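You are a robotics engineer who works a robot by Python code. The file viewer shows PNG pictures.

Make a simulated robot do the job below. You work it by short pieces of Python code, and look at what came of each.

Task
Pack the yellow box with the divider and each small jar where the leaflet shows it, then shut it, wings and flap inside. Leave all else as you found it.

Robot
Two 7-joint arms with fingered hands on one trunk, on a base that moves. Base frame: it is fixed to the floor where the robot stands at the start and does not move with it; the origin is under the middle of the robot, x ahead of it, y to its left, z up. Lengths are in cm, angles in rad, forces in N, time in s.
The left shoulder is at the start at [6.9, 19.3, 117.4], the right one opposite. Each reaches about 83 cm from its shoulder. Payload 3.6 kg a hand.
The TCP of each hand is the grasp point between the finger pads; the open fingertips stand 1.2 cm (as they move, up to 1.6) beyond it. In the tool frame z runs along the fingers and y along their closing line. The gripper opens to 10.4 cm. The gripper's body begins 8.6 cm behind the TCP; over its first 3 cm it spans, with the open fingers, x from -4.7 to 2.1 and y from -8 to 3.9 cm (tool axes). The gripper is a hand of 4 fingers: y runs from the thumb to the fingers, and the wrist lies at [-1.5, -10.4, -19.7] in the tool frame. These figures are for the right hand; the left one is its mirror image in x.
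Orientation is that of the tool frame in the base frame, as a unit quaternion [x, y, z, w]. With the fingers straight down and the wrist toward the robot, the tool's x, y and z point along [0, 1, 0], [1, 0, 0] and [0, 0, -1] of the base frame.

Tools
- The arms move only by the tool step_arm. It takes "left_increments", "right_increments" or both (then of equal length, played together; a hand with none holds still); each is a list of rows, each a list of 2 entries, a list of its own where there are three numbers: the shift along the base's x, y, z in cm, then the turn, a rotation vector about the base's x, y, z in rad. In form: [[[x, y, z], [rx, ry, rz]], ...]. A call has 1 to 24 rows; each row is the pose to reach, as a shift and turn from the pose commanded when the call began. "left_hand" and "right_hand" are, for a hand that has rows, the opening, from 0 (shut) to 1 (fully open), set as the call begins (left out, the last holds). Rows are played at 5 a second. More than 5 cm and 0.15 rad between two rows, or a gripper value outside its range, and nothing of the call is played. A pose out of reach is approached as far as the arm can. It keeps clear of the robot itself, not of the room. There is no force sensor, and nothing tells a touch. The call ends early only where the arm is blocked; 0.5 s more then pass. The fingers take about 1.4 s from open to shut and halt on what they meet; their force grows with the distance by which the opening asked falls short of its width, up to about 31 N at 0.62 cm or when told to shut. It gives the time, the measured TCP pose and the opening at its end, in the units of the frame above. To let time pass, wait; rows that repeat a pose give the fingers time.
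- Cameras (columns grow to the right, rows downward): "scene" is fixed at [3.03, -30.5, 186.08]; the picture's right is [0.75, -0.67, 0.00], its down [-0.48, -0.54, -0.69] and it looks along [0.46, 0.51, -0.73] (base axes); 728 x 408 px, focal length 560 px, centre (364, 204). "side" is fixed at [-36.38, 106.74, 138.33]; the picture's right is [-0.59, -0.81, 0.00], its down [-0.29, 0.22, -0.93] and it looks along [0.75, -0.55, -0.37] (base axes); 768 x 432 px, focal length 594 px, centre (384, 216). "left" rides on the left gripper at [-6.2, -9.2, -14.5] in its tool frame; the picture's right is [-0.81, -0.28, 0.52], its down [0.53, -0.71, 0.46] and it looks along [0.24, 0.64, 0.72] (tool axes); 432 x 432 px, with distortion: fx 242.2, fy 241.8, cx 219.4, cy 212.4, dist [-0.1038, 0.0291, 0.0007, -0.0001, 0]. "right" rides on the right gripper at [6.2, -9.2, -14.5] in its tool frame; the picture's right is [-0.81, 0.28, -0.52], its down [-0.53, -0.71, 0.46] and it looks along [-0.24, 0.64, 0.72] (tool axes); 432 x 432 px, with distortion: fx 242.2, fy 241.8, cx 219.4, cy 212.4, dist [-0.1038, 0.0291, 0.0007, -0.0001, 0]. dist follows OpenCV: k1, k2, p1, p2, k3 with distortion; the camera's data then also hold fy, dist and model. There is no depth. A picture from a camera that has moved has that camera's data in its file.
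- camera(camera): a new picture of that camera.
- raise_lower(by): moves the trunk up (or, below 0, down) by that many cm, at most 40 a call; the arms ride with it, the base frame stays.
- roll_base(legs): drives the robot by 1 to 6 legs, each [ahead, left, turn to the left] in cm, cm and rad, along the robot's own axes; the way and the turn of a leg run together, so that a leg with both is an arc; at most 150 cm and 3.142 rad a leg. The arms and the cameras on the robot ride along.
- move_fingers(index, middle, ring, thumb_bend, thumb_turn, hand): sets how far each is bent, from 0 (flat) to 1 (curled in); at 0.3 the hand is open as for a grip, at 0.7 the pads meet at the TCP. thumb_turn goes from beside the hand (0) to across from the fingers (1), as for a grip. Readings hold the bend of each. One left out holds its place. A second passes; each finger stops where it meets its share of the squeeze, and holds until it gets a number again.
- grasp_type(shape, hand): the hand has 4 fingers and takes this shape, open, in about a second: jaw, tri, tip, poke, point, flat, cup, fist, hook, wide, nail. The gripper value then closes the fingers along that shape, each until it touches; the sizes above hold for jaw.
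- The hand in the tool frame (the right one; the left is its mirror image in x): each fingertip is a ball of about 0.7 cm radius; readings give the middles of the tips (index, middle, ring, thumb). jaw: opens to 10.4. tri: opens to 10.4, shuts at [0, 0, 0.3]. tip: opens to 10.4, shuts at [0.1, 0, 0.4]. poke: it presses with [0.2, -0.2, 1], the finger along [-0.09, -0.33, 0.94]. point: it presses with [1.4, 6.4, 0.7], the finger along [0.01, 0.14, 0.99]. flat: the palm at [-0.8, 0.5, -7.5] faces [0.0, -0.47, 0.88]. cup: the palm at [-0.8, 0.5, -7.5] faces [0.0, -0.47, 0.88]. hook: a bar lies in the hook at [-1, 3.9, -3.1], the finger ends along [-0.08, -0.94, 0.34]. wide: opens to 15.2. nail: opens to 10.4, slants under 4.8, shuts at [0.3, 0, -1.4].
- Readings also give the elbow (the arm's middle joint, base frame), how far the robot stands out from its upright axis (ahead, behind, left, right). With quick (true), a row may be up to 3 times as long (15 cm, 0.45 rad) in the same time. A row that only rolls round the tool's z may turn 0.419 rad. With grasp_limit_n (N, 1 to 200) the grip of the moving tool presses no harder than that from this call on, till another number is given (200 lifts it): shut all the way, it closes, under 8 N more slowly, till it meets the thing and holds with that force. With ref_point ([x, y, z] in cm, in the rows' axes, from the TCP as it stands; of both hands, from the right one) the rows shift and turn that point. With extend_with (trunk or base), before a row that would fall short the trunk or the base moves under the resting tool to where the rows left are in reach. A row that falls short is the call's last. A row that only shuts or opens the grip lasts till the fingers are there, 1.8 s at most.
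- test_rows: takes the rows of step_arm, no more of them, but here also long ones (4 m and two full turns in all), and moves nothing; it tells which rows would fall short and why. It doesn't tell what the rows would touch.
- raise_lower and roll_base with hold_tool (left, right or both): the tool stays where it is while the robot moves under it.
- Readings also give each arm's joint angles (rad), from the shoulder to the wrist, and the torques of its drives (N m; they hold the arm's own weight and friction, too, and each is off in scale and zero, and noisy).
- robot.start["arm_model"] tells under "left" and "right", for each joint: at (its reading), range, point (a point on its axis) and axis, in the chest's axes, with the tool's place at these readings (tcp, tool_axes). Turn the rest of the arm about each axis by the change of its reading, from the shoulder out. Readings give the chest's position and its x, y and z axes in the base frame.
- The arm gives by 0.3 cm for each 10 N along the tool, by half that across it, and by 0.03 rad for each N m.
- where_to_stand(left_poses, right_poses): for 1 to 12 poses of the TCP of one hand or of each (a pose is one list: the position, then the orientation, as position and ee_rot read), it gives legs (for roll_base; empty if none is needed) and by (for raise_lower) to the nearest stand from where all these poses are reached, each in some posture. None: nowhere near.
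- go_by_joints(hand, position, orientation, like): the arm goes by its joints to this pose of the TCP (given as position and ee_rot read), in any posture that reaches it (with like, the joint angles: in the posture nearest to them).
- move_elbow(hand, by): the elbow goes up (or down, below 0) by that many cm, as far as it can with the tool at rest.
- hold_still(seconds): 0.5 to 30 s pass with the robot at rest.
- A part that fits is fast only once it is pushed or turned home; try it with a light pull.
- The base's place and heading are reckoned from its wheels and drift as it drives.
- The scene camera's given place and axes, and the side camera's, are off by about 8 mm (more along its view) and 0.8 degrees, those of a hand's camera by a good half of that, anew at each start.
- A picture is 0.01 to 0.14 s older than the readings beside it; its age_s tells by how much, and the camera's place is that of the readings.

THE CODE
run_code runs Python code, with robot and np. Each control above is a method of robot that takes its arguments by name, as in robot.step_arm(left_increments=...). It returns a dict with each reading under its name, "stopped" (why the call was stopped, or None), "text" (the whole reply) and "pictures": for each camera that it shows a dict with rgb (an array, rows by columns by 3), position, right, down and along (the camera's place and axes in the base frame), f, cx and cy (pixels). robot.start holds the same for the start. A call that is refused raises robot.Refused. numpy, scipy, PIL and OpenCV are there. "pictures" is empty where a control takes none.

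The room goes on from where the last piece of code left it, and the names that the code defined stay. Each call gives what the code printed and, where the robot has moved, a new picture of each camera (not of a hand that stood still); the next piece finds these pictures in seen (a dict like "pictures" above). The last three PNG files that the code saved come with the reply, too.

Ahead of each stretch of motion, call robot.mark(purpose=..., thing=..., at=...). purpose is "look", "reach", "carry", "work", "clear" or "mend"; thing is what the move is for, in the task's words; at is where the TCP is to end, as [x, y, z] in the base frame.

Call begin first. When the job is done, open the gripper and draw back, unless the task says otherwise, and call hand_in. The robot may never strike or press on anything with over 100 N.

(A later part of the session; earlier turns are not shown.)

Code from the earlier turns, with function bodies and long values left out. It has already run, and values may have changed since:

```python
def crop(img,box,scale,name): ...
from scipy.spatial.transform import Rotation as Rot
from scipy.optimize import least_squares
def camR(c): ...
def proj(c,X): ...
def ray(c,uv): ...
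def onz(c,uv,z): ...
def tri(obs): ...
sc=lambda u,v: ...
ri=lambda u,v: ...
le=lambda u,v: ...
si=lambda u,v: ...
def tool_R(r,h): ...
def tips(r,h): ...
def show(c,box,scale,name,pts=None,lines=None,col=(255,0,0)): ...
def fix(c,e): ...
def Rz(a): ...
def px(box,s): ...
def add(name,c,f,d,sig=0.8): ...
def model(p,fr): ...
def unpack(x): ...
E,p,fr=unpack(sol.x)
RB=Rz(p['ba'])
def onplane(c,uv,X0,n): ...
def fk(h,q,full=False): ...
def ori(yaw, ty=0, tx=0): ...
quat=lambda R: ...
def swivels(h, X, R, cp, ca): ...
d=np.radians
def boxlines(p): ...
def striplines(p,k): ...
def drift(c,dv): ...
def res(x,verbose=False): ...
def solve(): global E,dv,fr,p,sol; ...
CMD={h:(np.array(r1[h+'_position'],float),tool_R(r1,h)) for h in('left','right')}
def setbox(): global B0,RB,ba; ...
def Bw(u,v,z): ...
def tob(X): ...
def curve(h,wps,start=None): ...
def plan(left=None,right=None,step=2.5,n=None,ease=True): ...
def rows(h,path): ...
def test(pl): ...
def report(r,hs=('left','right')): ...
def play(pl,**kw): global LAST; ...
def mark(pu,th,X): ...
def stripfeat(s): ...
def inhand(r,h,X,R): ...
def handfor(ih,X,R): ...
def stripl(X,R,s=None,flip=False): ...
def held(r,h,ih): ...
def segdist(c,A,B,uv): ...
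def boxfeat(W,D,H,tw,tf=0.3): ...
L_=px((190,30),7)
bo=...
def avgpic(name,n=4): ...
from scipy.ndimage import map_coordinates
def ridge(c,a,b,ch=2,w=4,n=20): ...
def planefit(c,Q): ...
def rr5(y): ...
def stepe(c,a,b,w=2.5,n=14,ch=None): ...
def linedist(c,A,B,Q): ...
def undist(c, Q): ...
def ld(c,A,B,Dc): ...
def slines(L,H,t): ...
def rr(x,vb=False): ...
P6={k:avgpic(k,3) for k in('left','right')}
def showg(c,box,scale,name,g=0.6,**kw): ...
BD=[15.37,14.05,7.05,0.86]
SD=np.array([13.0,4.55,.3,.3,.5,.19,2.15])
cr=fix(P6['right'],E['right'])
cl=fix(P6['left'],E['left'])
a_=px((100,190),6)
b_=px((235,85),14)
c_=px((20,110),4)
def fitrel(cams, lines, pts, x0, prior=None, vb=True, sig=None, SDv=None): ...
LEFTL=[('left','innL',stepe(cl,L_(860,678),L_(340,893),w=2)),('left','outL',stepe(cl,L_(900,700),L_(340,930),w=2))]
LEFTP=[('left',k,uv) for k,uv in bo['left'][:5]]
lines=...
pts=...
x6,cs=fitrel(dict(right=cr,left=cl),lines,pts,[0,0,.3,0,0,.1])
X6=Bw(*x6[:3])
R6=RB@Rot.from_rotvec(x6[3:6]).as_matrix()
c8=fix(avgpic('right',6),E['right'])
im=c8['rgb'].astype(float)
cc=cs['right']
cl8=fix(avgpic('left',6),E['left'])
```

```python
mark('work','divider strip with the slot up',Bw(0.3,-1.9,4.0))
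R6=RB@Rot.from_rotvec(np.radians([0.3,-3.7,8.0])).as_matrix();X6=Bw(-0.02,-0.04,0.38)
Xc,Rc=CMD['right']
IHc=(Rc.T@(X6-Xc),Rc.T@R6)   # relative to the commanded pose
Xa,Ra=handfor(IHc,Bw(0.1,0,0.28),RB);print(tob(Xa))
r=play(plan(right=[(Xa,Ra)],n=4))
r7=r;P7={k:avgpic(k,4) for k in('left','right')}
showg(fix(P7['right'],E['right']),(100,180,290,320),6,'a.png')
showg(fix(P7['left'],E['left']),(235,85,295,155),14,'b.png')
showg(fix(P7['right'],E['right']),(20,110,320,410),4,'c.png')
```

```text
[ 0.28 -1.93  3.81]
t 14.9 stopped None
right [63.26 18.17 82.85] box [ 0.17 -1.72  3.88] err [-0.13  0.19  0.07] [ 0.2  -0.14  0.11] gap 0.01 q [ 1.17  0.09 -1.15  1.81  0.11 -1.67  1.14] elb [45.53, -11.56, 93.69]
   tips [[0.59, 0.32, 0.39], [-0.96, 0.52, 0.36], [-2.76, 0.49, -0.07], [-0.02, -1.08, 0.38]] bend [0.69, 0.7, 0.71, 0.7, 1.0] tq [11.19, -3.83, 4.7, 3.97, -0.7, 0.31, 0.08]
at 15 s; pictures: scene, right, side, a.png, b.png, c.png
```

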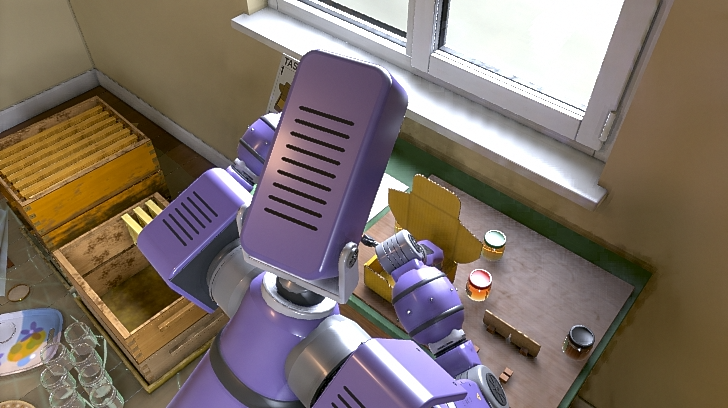

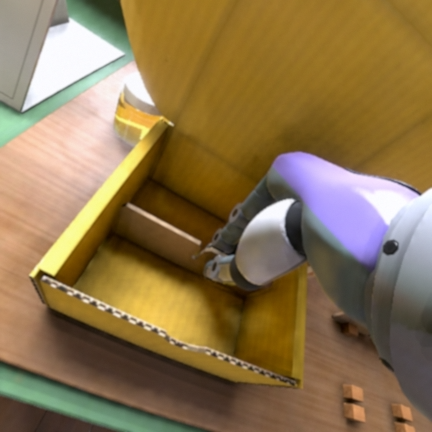

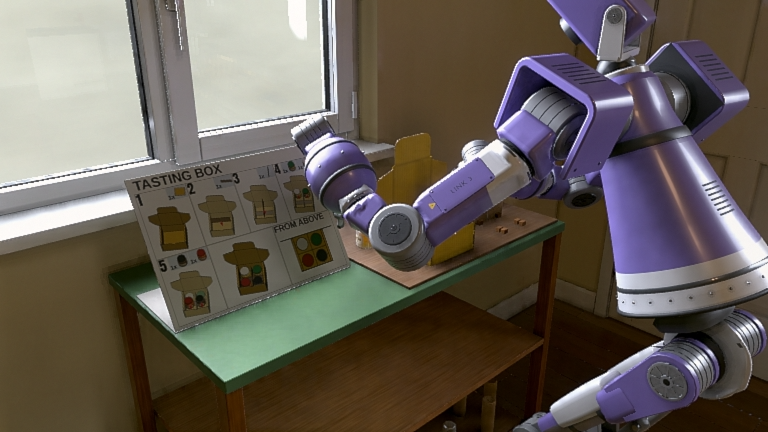

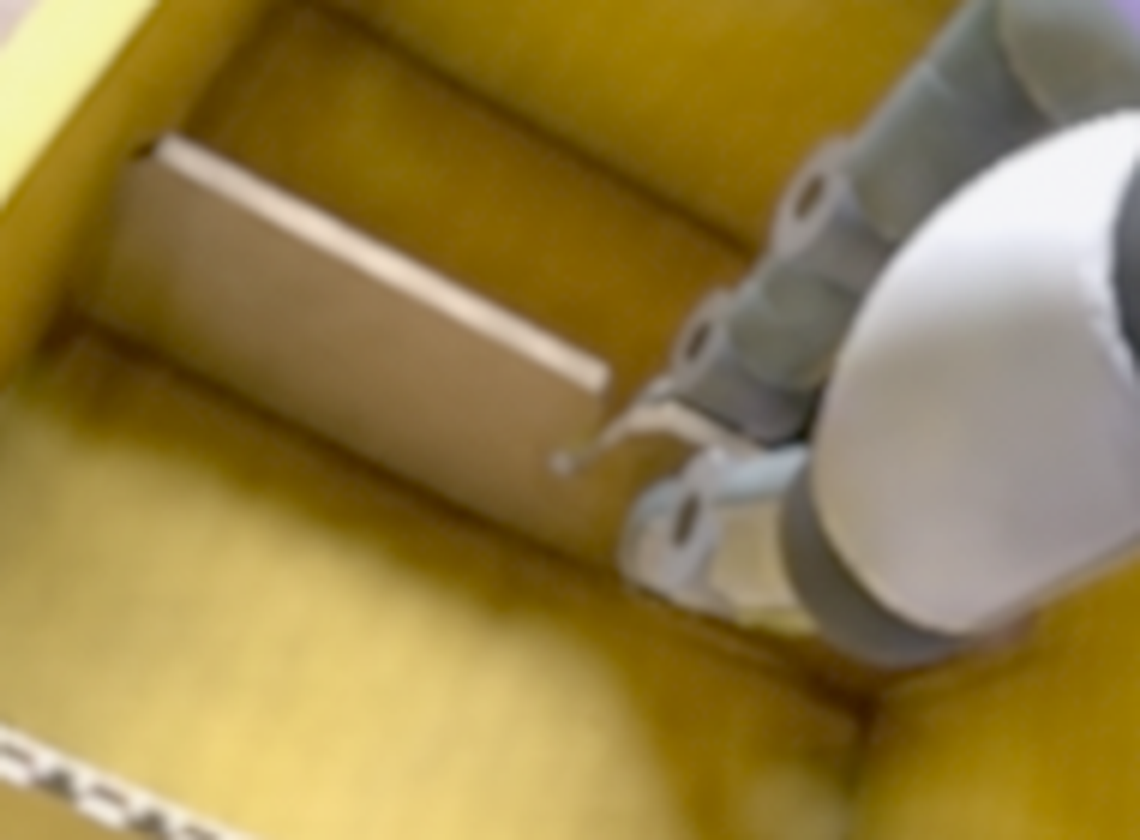

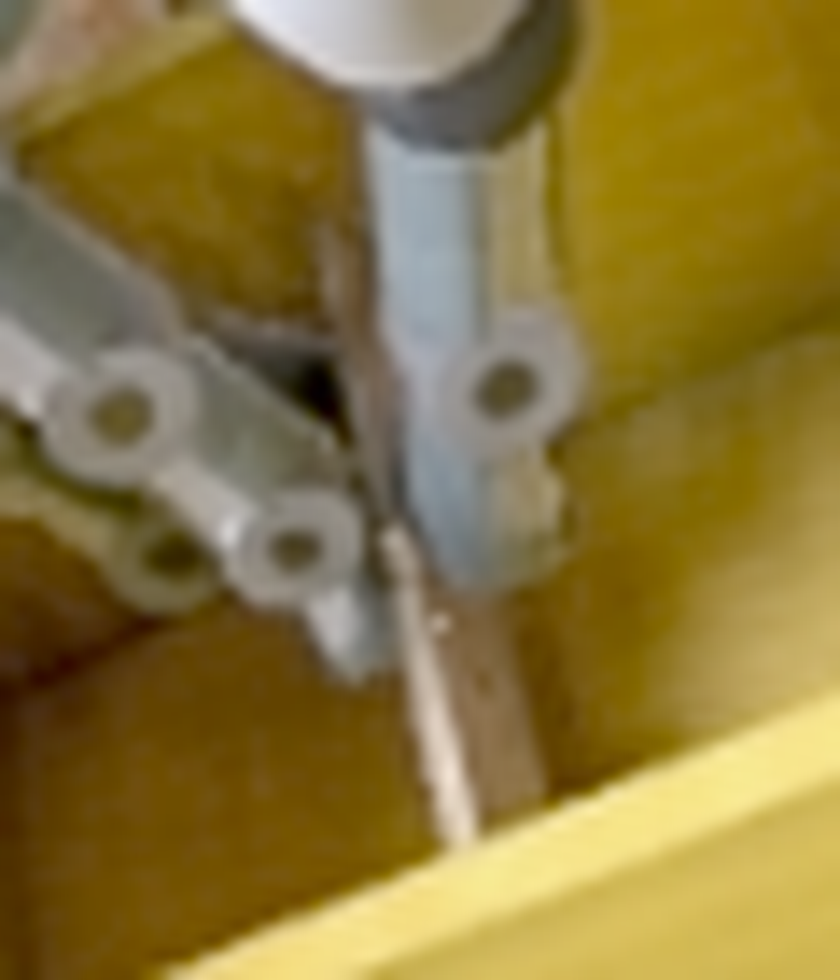

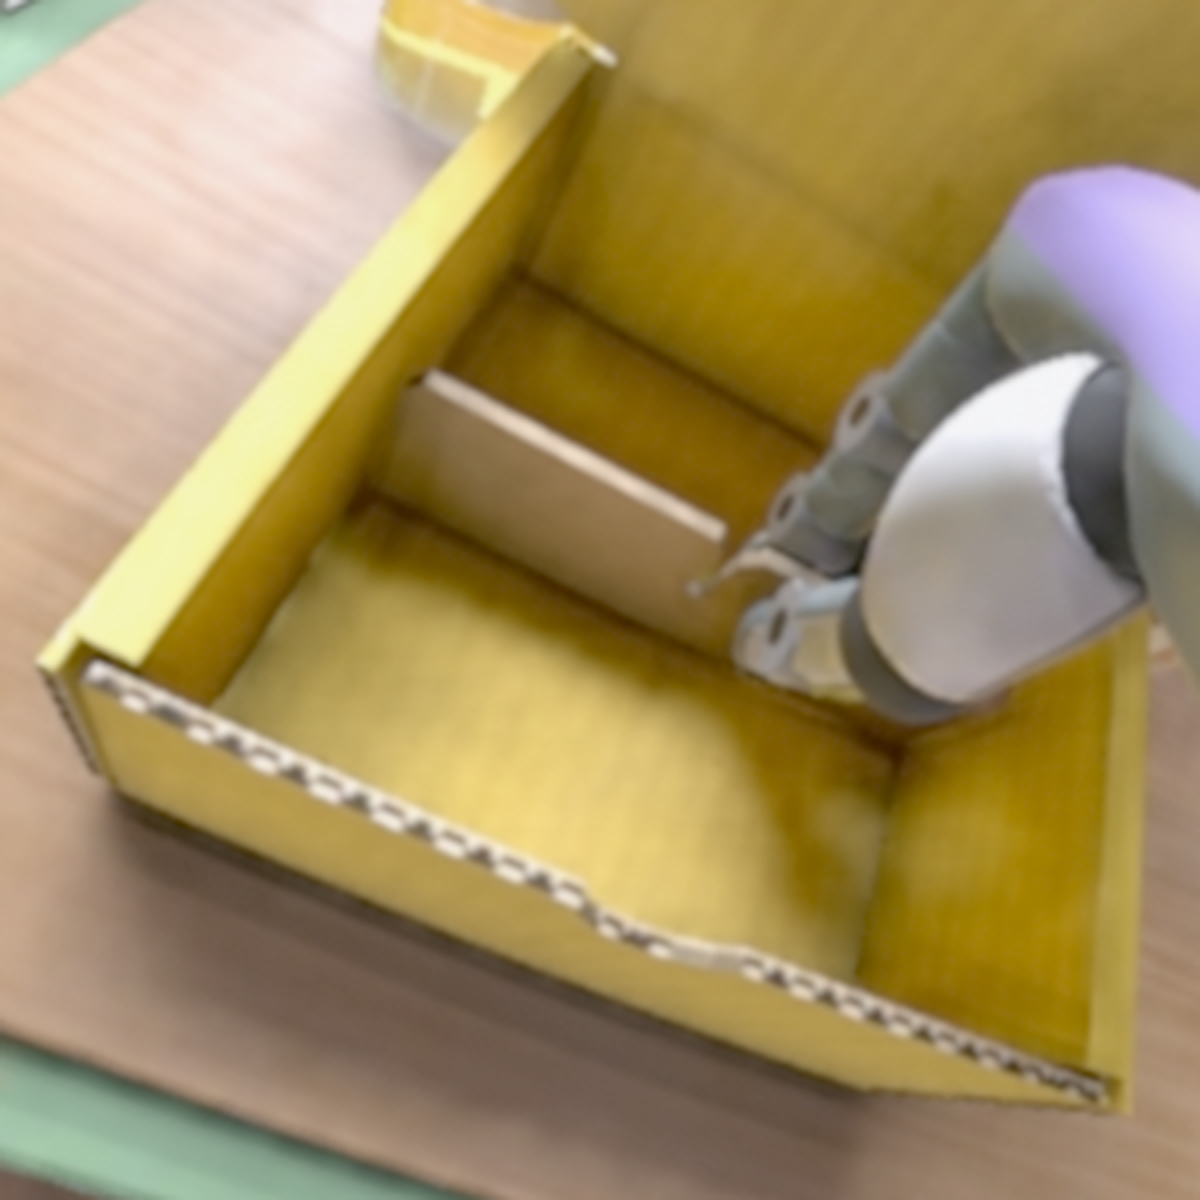

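```python
cr=fix(P7['right'],E['right']);cl=fix(P7['left'],E['left']);a_=px((100,180),6)
def chroma(c):
    im=c['rgb'].astype(float);q=255*im[:,:,2]/(im[:,:,0]+3);c2=dict(c);c2['rgb']=np.stack([q,q,q],2);return c2
lines=[('right','top',ridge(cr,a_(190,160),a_(585,368))),('right','bot',stepe(chroma(cr),a_(260,402),a_(540,535),ch=2)),
('right','innL',stepe(cr,c_(150,648),c_(520,165))),('right','outL',stepe(cr,c_(90,600),c_(440,168))),('right','innR',stepe(cr,c_(1089,1050),c_(1111,670),w=2)),('right','outR',stepe(cr,c_(1134,1070),c_(1148,720))),('right','front',ridge(cr,c_(115,683),c_(570,893),w=6)),('right','front',ridge(cr,c_(770,972),c_(1085,1087),w=6)),
('left','top',ridge(cl,b_(412,600),b_(457,820))),('left','bot',stepe(chroma(cl),b_(508,625),b_(543,780),ch=2,n=10))]+LEFTL
pts=[('right',k,a_(*v)) for k,v in dict(c2f=(158,160),c2b=(170,133),wLf=(598,396),wLb=(612,370),sRf=(565,478)).items()]+[('right','FLt',c_(37,662)),('right','FRt',c_(1131,1114)),('right','inBL',c_(520,275)),('left','c2Rm',b_(328,232))]+LEFTP
x7,cs=fitrel(dict(right=cr,left=cl),lines,pts,[0,0,.3,0,0,0])
X7=Bw(*x7[:3]);R7=RB@Rot.from_rotvec(x7[3:6]).as_matrix()
showg(cs['right'],(100,180,290,320),6,'a.png',lines=stripl(X7,R7,SD))
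showg(cs['left'],(235,85,295,155),14,'b.png',lines=stripl(X7,R7,SD))
```

```text
right top 0.01 -0.13 0.07
right bot -0.09 -0.37 0.35
right innL 0.0 -0.04 0.04
right outL -0.07 0.11 0.11
right innR -0.01 0.18 0.14
right outR -0.04 -0.41 0.14
right front -0.11 0.41 1.04
right front 0.03 0.53 0.9
left top -0.17 0.59 0.34
left bot 0.11 -0.05 0.05
left innL 0.05 0.16 0.09
left outL -0.27 -0.21 0.14
right c2f [ 0.32 -0.5 ]; right c2b [0.43 0.75]; right wLf [ 0.02 -0.93]; right wLb [-1.09 -0.01]; right sRf [ 0.12 -0.17]; right FLt [ 0.11 -0.18]; right FRt [-0.48  0.22]; right inBL [-3.56 -2.43]; left c2Rm [-0.4  -0.16]; left FRt [-0.17  0.39]; left FLt [-0.47  1.15]; left FLb [0.47 1.66]; left BLt [0.42 1.14]; left BRt [ 0.08 -0.08]; 
strip [0.06 0.07 0.28] [0.06 0.08 0.11] [ 1.15 -1.33  1.08] [1.03 0.49 0.58]
right [-0.29  0.09 -0.23] [0.04 0.06 0.18] cam shift in box [ 0.09 -0.1  -0.14]
left [ 0.02  0.   -0.05] [ 0.01 -0.11  0.06] cam shift in box [-0.01 -0.12  0.01]
at 15 s; pictures: a.png, b.png
```

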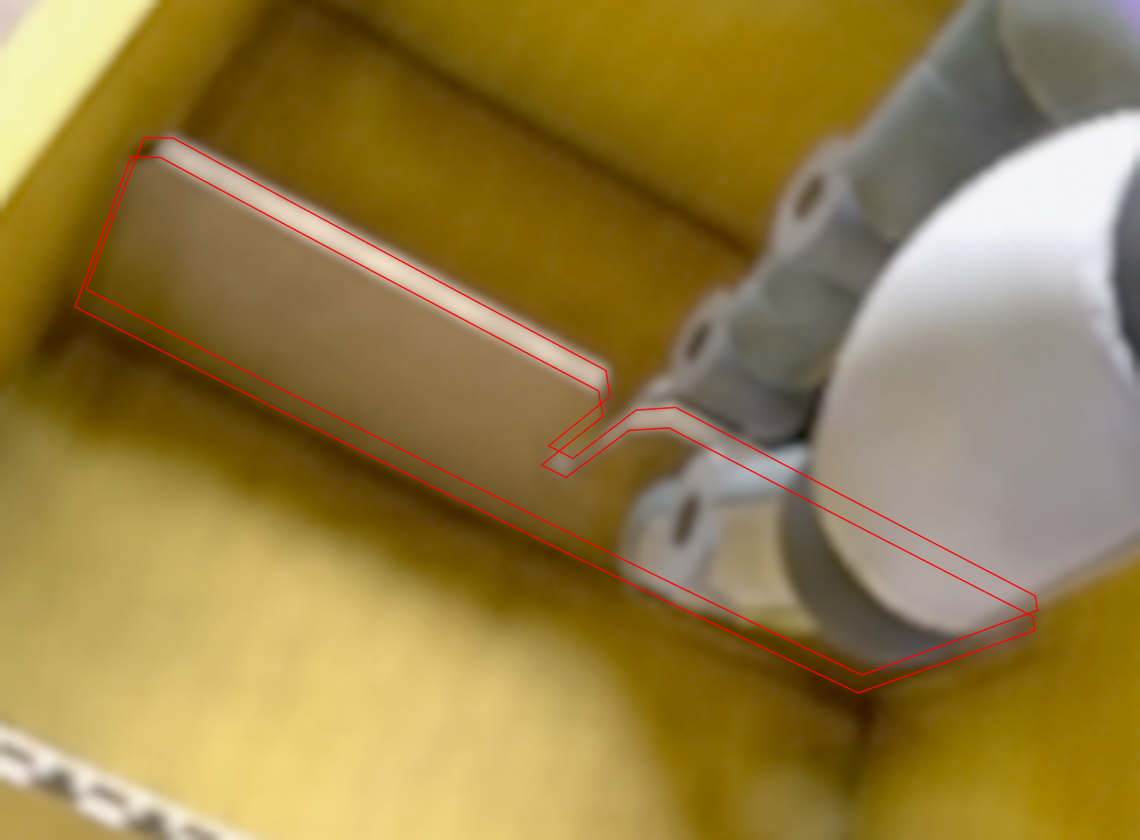

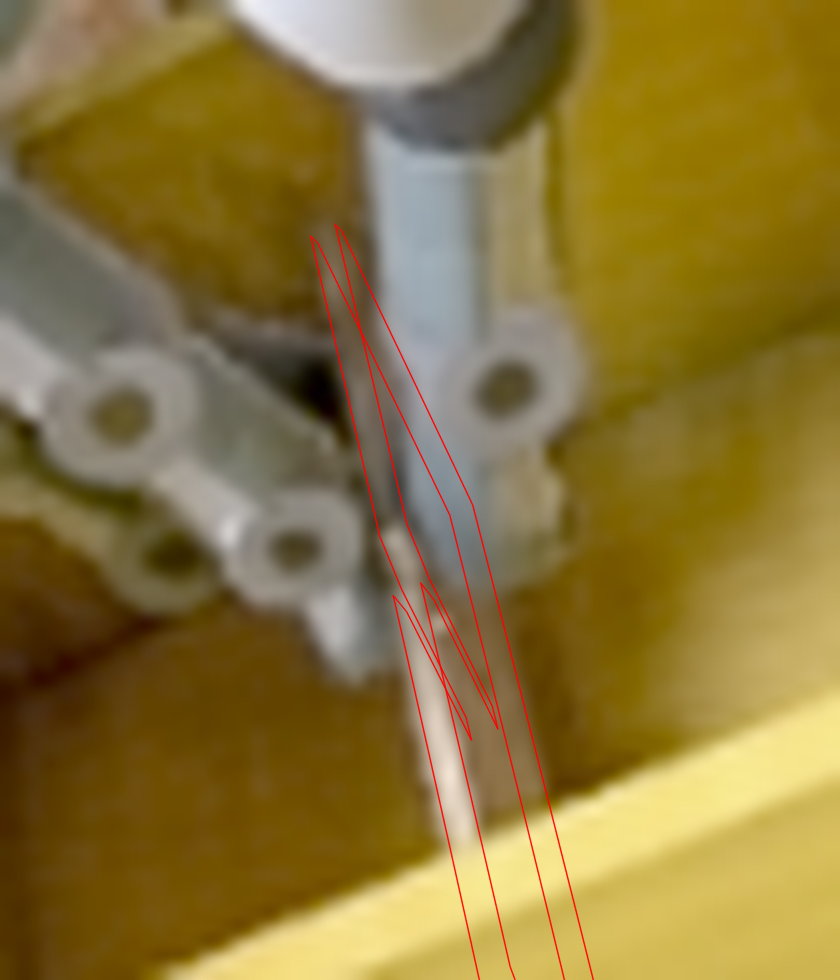

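```python
mark('clear','divider strip with the slot up',CMD['right'][0])
r=play({'right':[CMD['right']]},right_hand=0.17)
r8=r;P8={k:avgpic(k,3) for k in('left','right')}
showg(fix(P8['right'],E['right']),(100,180,290,320),6,'a.png')
showg(fix(P8['left'],E['left']),(235,85,295,155),14,'b.png')
```

```text
t 16.2 stopped None
right [63.27 18.16 82.84] box [ 0.18 -1.73  3.87] err [-0.12  0.18  0.06] [ 0.12 -0.22  0.11] gap 1.71 q [ 1.17  0.09 -1.15  1.81  0.11 -1.67  1.14] elb [45.53, -11.56, 93.69]
   tips [[0.58, 1.62, 0.35], [-1.13, 1.6, 0.42], [-2.78, 1.63, -0.03], [0.04, -1.67, 0.26]] bend [0.63, 0.63, 0.63, 0.63, 1.0] tq [11.96, -3.43, 4.61, 4.41, -0.65, 0.4, 0.01]
at 16 s; pictures: scene, right, side, a.png, b.png
```

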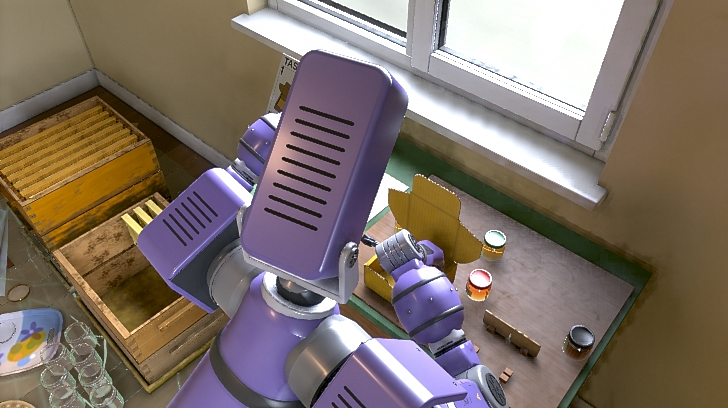

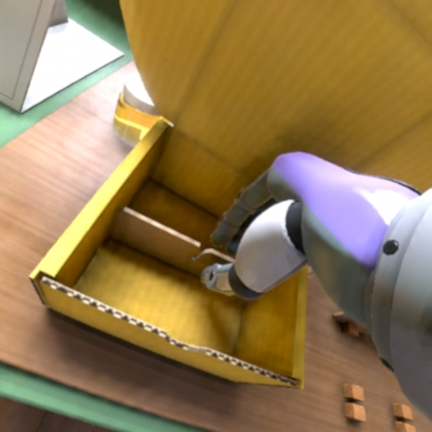

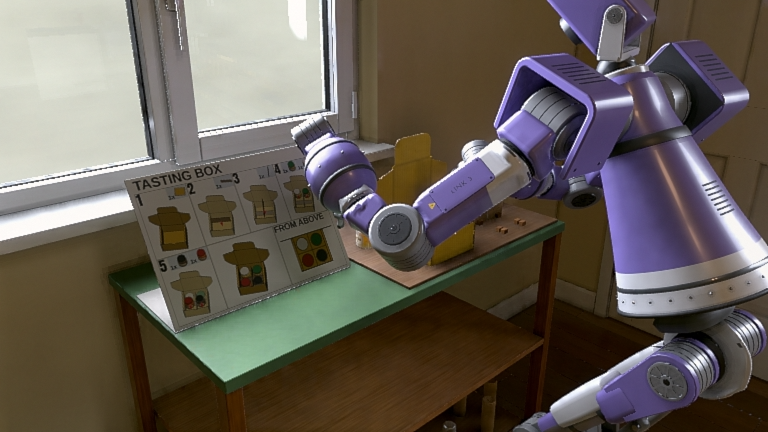

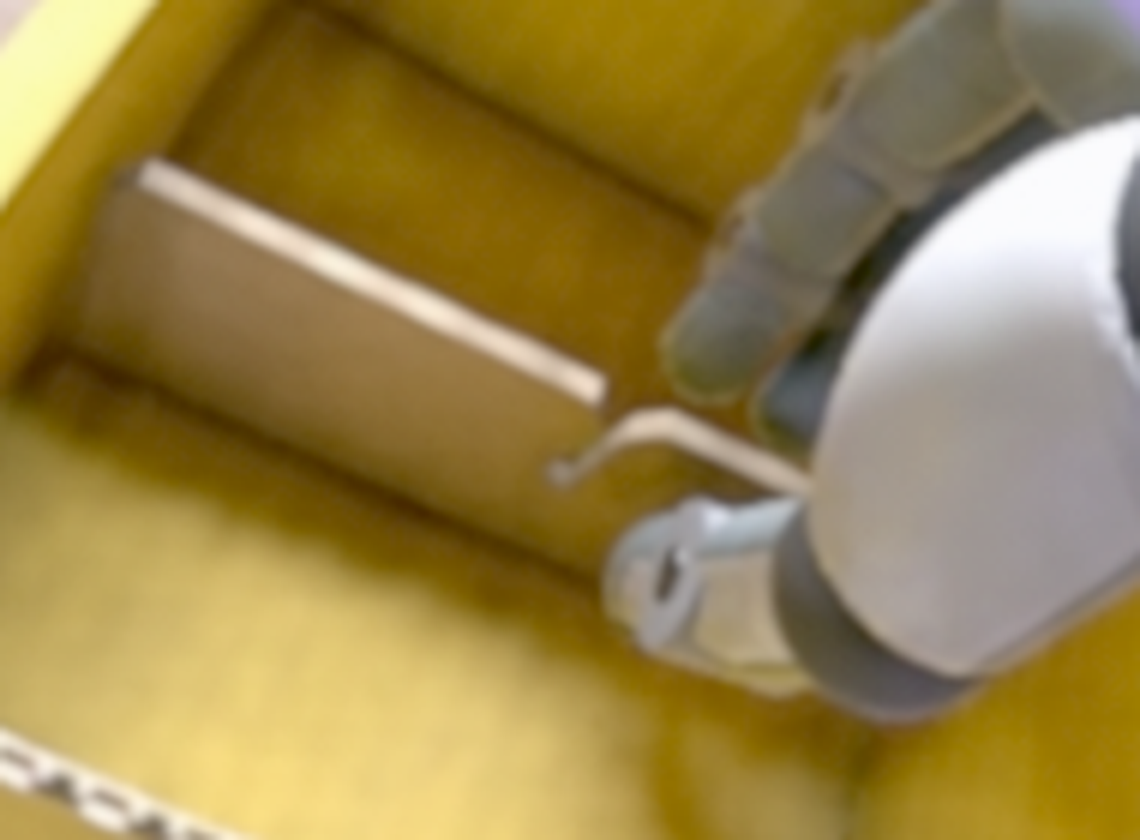

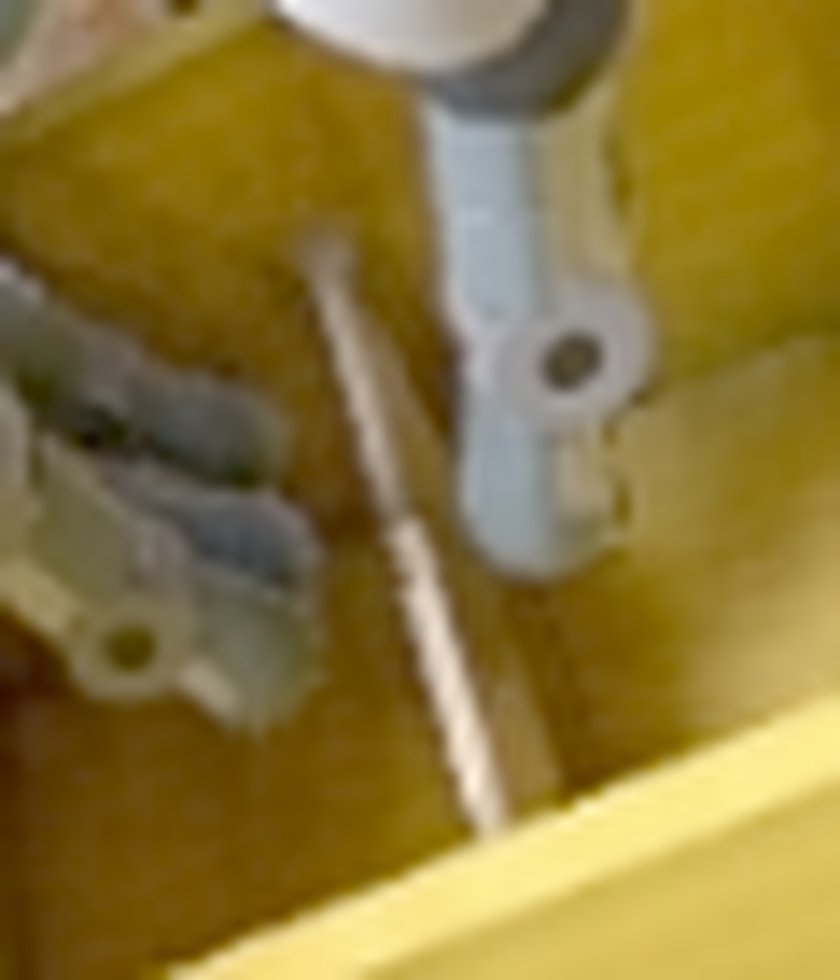

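```python
fa=0.115
G2=np.array([p['fx']+0.12,p['fy'],82.35])+Rz(fa)@[0,-2.5,0];R2=ori(fa,d(-12))
Xc,Rc=CMD['right']
pl=plan(right=[(Xc+[0,0,3],Rc),(Bw(0,-3,10),Rc),(Bw(0.3,-17,10.5),ori(fa,d(-8))),(G2+[0,0,5.5],R2),(G2+[0,0,3.6],R2)],step=2.6)
for X,R in pl['right']: print(tob(X))
t=robot.test_rows(right_increments=rows('right',pl['right']))['text'];print(t)
if t.startswith('every'):
    mark('reach','divider strip with the slot down',G2)
    r=play(pl,right_hand=0.22)
    r9=r;P9={k:avgpic(k,3) for k in('left','right')}
    show(fix(P9['right'],E['right']),(95,145,275,320),6,'a.png',pts=tips(r9,'right'),lines=striplines(p,'f'))
    show(fix(P9['left'],E['left']),(180,0,350,210),6,'b.png',pts=tips(r9,'right'))
```

```text
[ 0.28 -1.93  5.68]
[ 0.22 -2.08  8.02]
[-0.01 -3.08 10.01]
[-0.1  -4.88 10.21]
[-0.11 -7.68 10.35]
[ -0.03 -11.08  10.45]
[  0.13 -14.59  10.49]
[  0.38 -17.71  10.49]
[  1.04 -21.2   10.34]
[  1.88 -24.54   9.99]
[  2.52 -26.79   9.48]
[  2.74 -27.53   8.86]
[  2.74 -27.53   6.98]
every row is in reach
right fingertips at the last pose, as now bent (base frame): [[70.2, -6.4, 85.4], [70.4, -8.1, 85.8], [70.6, -9.6, 86.5], [67.0, -7.3, 85.7]]
t 19.4 stopped None
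right [68.68 -6.98 85.92] box [  2.73 -27.32   6.95] err [-0.03  0.2  -0.03] [-0.21  0.2   0.07] gap 2.19 q [ 1.28  0.73 -1.05  2.06  0.42 -1.56  0.88] elb [43.49, -30.38, 101.12]
   tips [[0.62, 1.8, 0.41], [-1.11, 1.86, 0.42], [-2.78, 1.89, 0.0], [-0.01, -1.93, 0.31]] bend [0.62, 0.61, 0.61, 0.62, 1.0] tq [11.93, 2.95, 6.13, 2.88, -0.76, 0.18, 0.11]
at 19 s; pictures: scene, right, side, a.png, b.png
```

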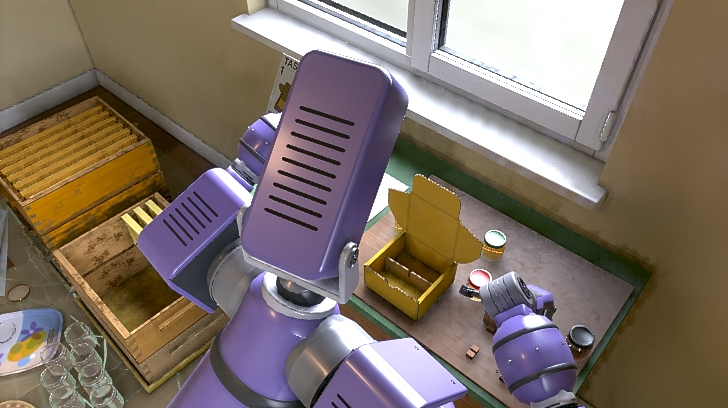

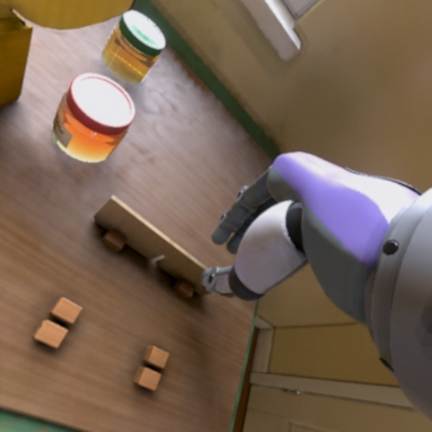

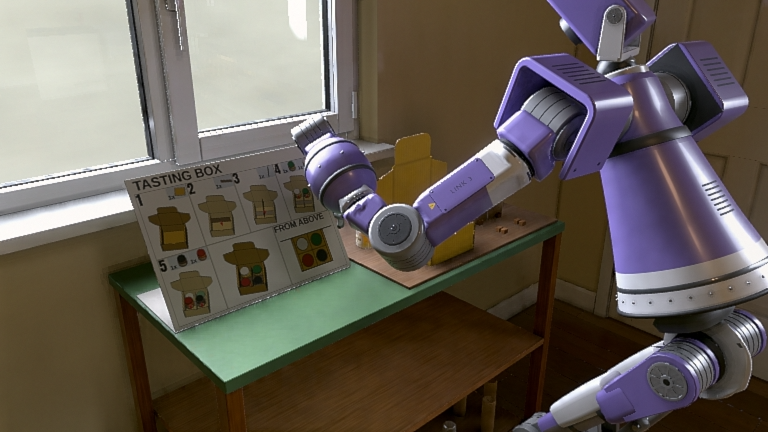

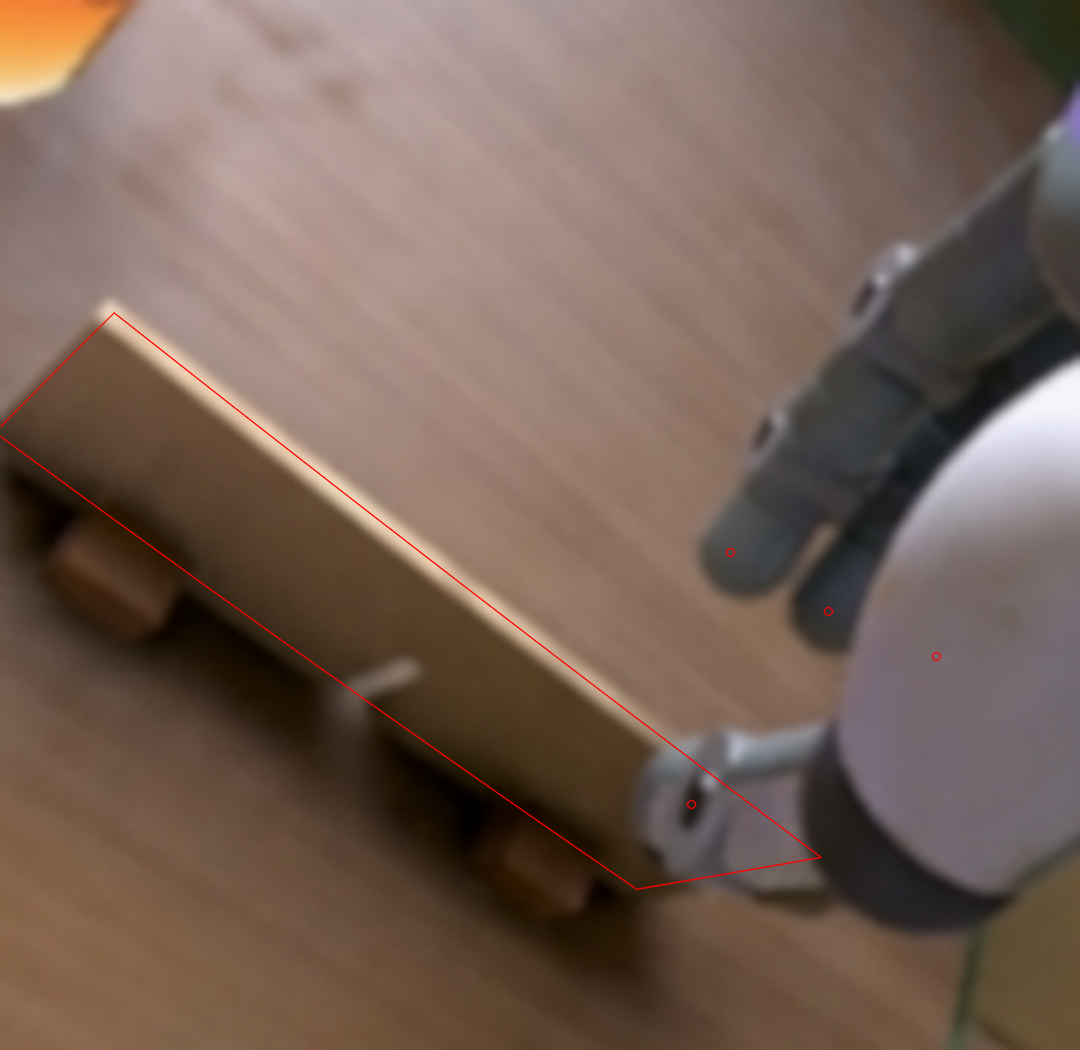

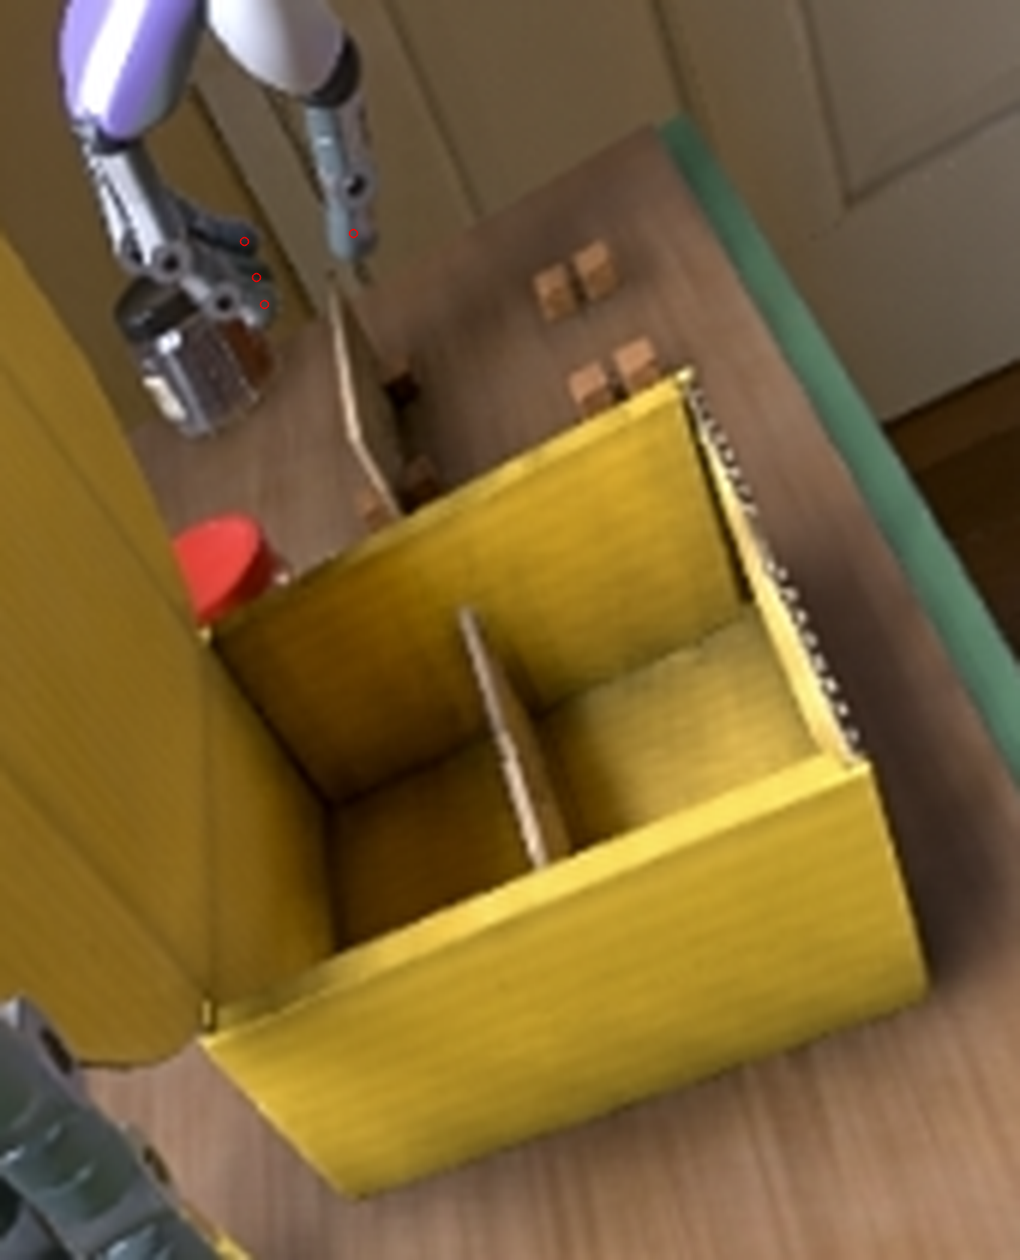

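```python
G2c=G2+[-0.03,-0.08,0]
r=play(plan(right=[(G2c,R2)],step=1.3))
r=play({'right':[CMD['right']]},right_hand=0.0,grasp_limit_n=10)
r10=r;P10=dict(right=avgpic('right',2))
mark('carry','divider strip with the slot down',Bw(2.5,0,3.7))
r=play(plan(right=[(G2c+[0,0,2.0],R2),(G2c+[-0.8,0.5,6.5],R2)],step=1.6))
r11=r;P11={k:avgpic(k,3) for k in('left','right')}
show(fix(P10['right'],E['right']),(95,160,295,330),6,'b.png',pts=tips(r10,'right'),lines=striplines(p,'f'))
show(fix(P11['right'],E['right']),(95,160,295,330),6,'a.png',pts=tips(r11,'right'))
show(fix(P11['left'],E['left']),(170,0,290,100),10,'c.png',pts=tips(r11,'right'))
```

```text
t 20.3 stopped None
right [68.69 -7.1  82.37] box [  2.72 -27.44   3.4 ] err [0.01 0.16 0.02] [-0.22  0.19 -0.  ] gap 2.19 q [ 1.22  0.72 -1.08  2.01  0.35 -1.48  0.89] elb [42.81, -30.26, 99.87]
   tips [[0.62, 1.8, 0.41], [-1.11, 1.86, 0.42], [-2.78, 1.89, 0.0], [-0.01, -1.93, 0.31]] bend [0.62, 0.61, 0.61, 0.62, 1.0] tq [11.64, 2.8, 6.28, 2.88, -0.78, 0.32, 0.09]
t 21.8 stopped None
right [68.67 -7.09 82.34] box [  2.7  -27.43   3.37] err [-0.01  0.17 -0.01] [-0.12  0.14  0.24] gap 0.02 q [ 1.22  0.72 -1.08  2.01  0.35 -1.48  0.89] elb [42.54, -30.05, 100.14]
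   tips [[0.59, 0.6, 0.4], [-1.02, 0.62, 0.35], [-2.78, 0.62, 0.04], [0.01, -0.84, 0.35]] bend [0.7, 0.7, 0.7, 0.7, 1.0] tq [12.59, 3.92, 6.78, 3.28, -0.66, 0.4, 0.06]
t 23.4 stopped None
right [67.95 -6.69 88.86] box [  2.03 -26.95   9.89] err [0.07 0.07 0.01] [-0.12  0.12  0.08] gap 0.02 q [ 1.31  0.72 -1.    2.13  0.46 -1.65  0.86] elb [44.06, -29.79, 101.59]
   tips [[0.7, 0.81, 0.31], [-1.14, 0.48, 0.3], [-2.88, 0.28, 0.06], [0.08, -0.68, 0.31]] bend [0.7, 0.71, 0.71, 0.7, 1.0] tq [13.14, 3.37, 6.63, 2.37, -0.63, 0.36, 0.04]
at 23 s; pictures: scene, right, side, b.png, a.png, c.png
```

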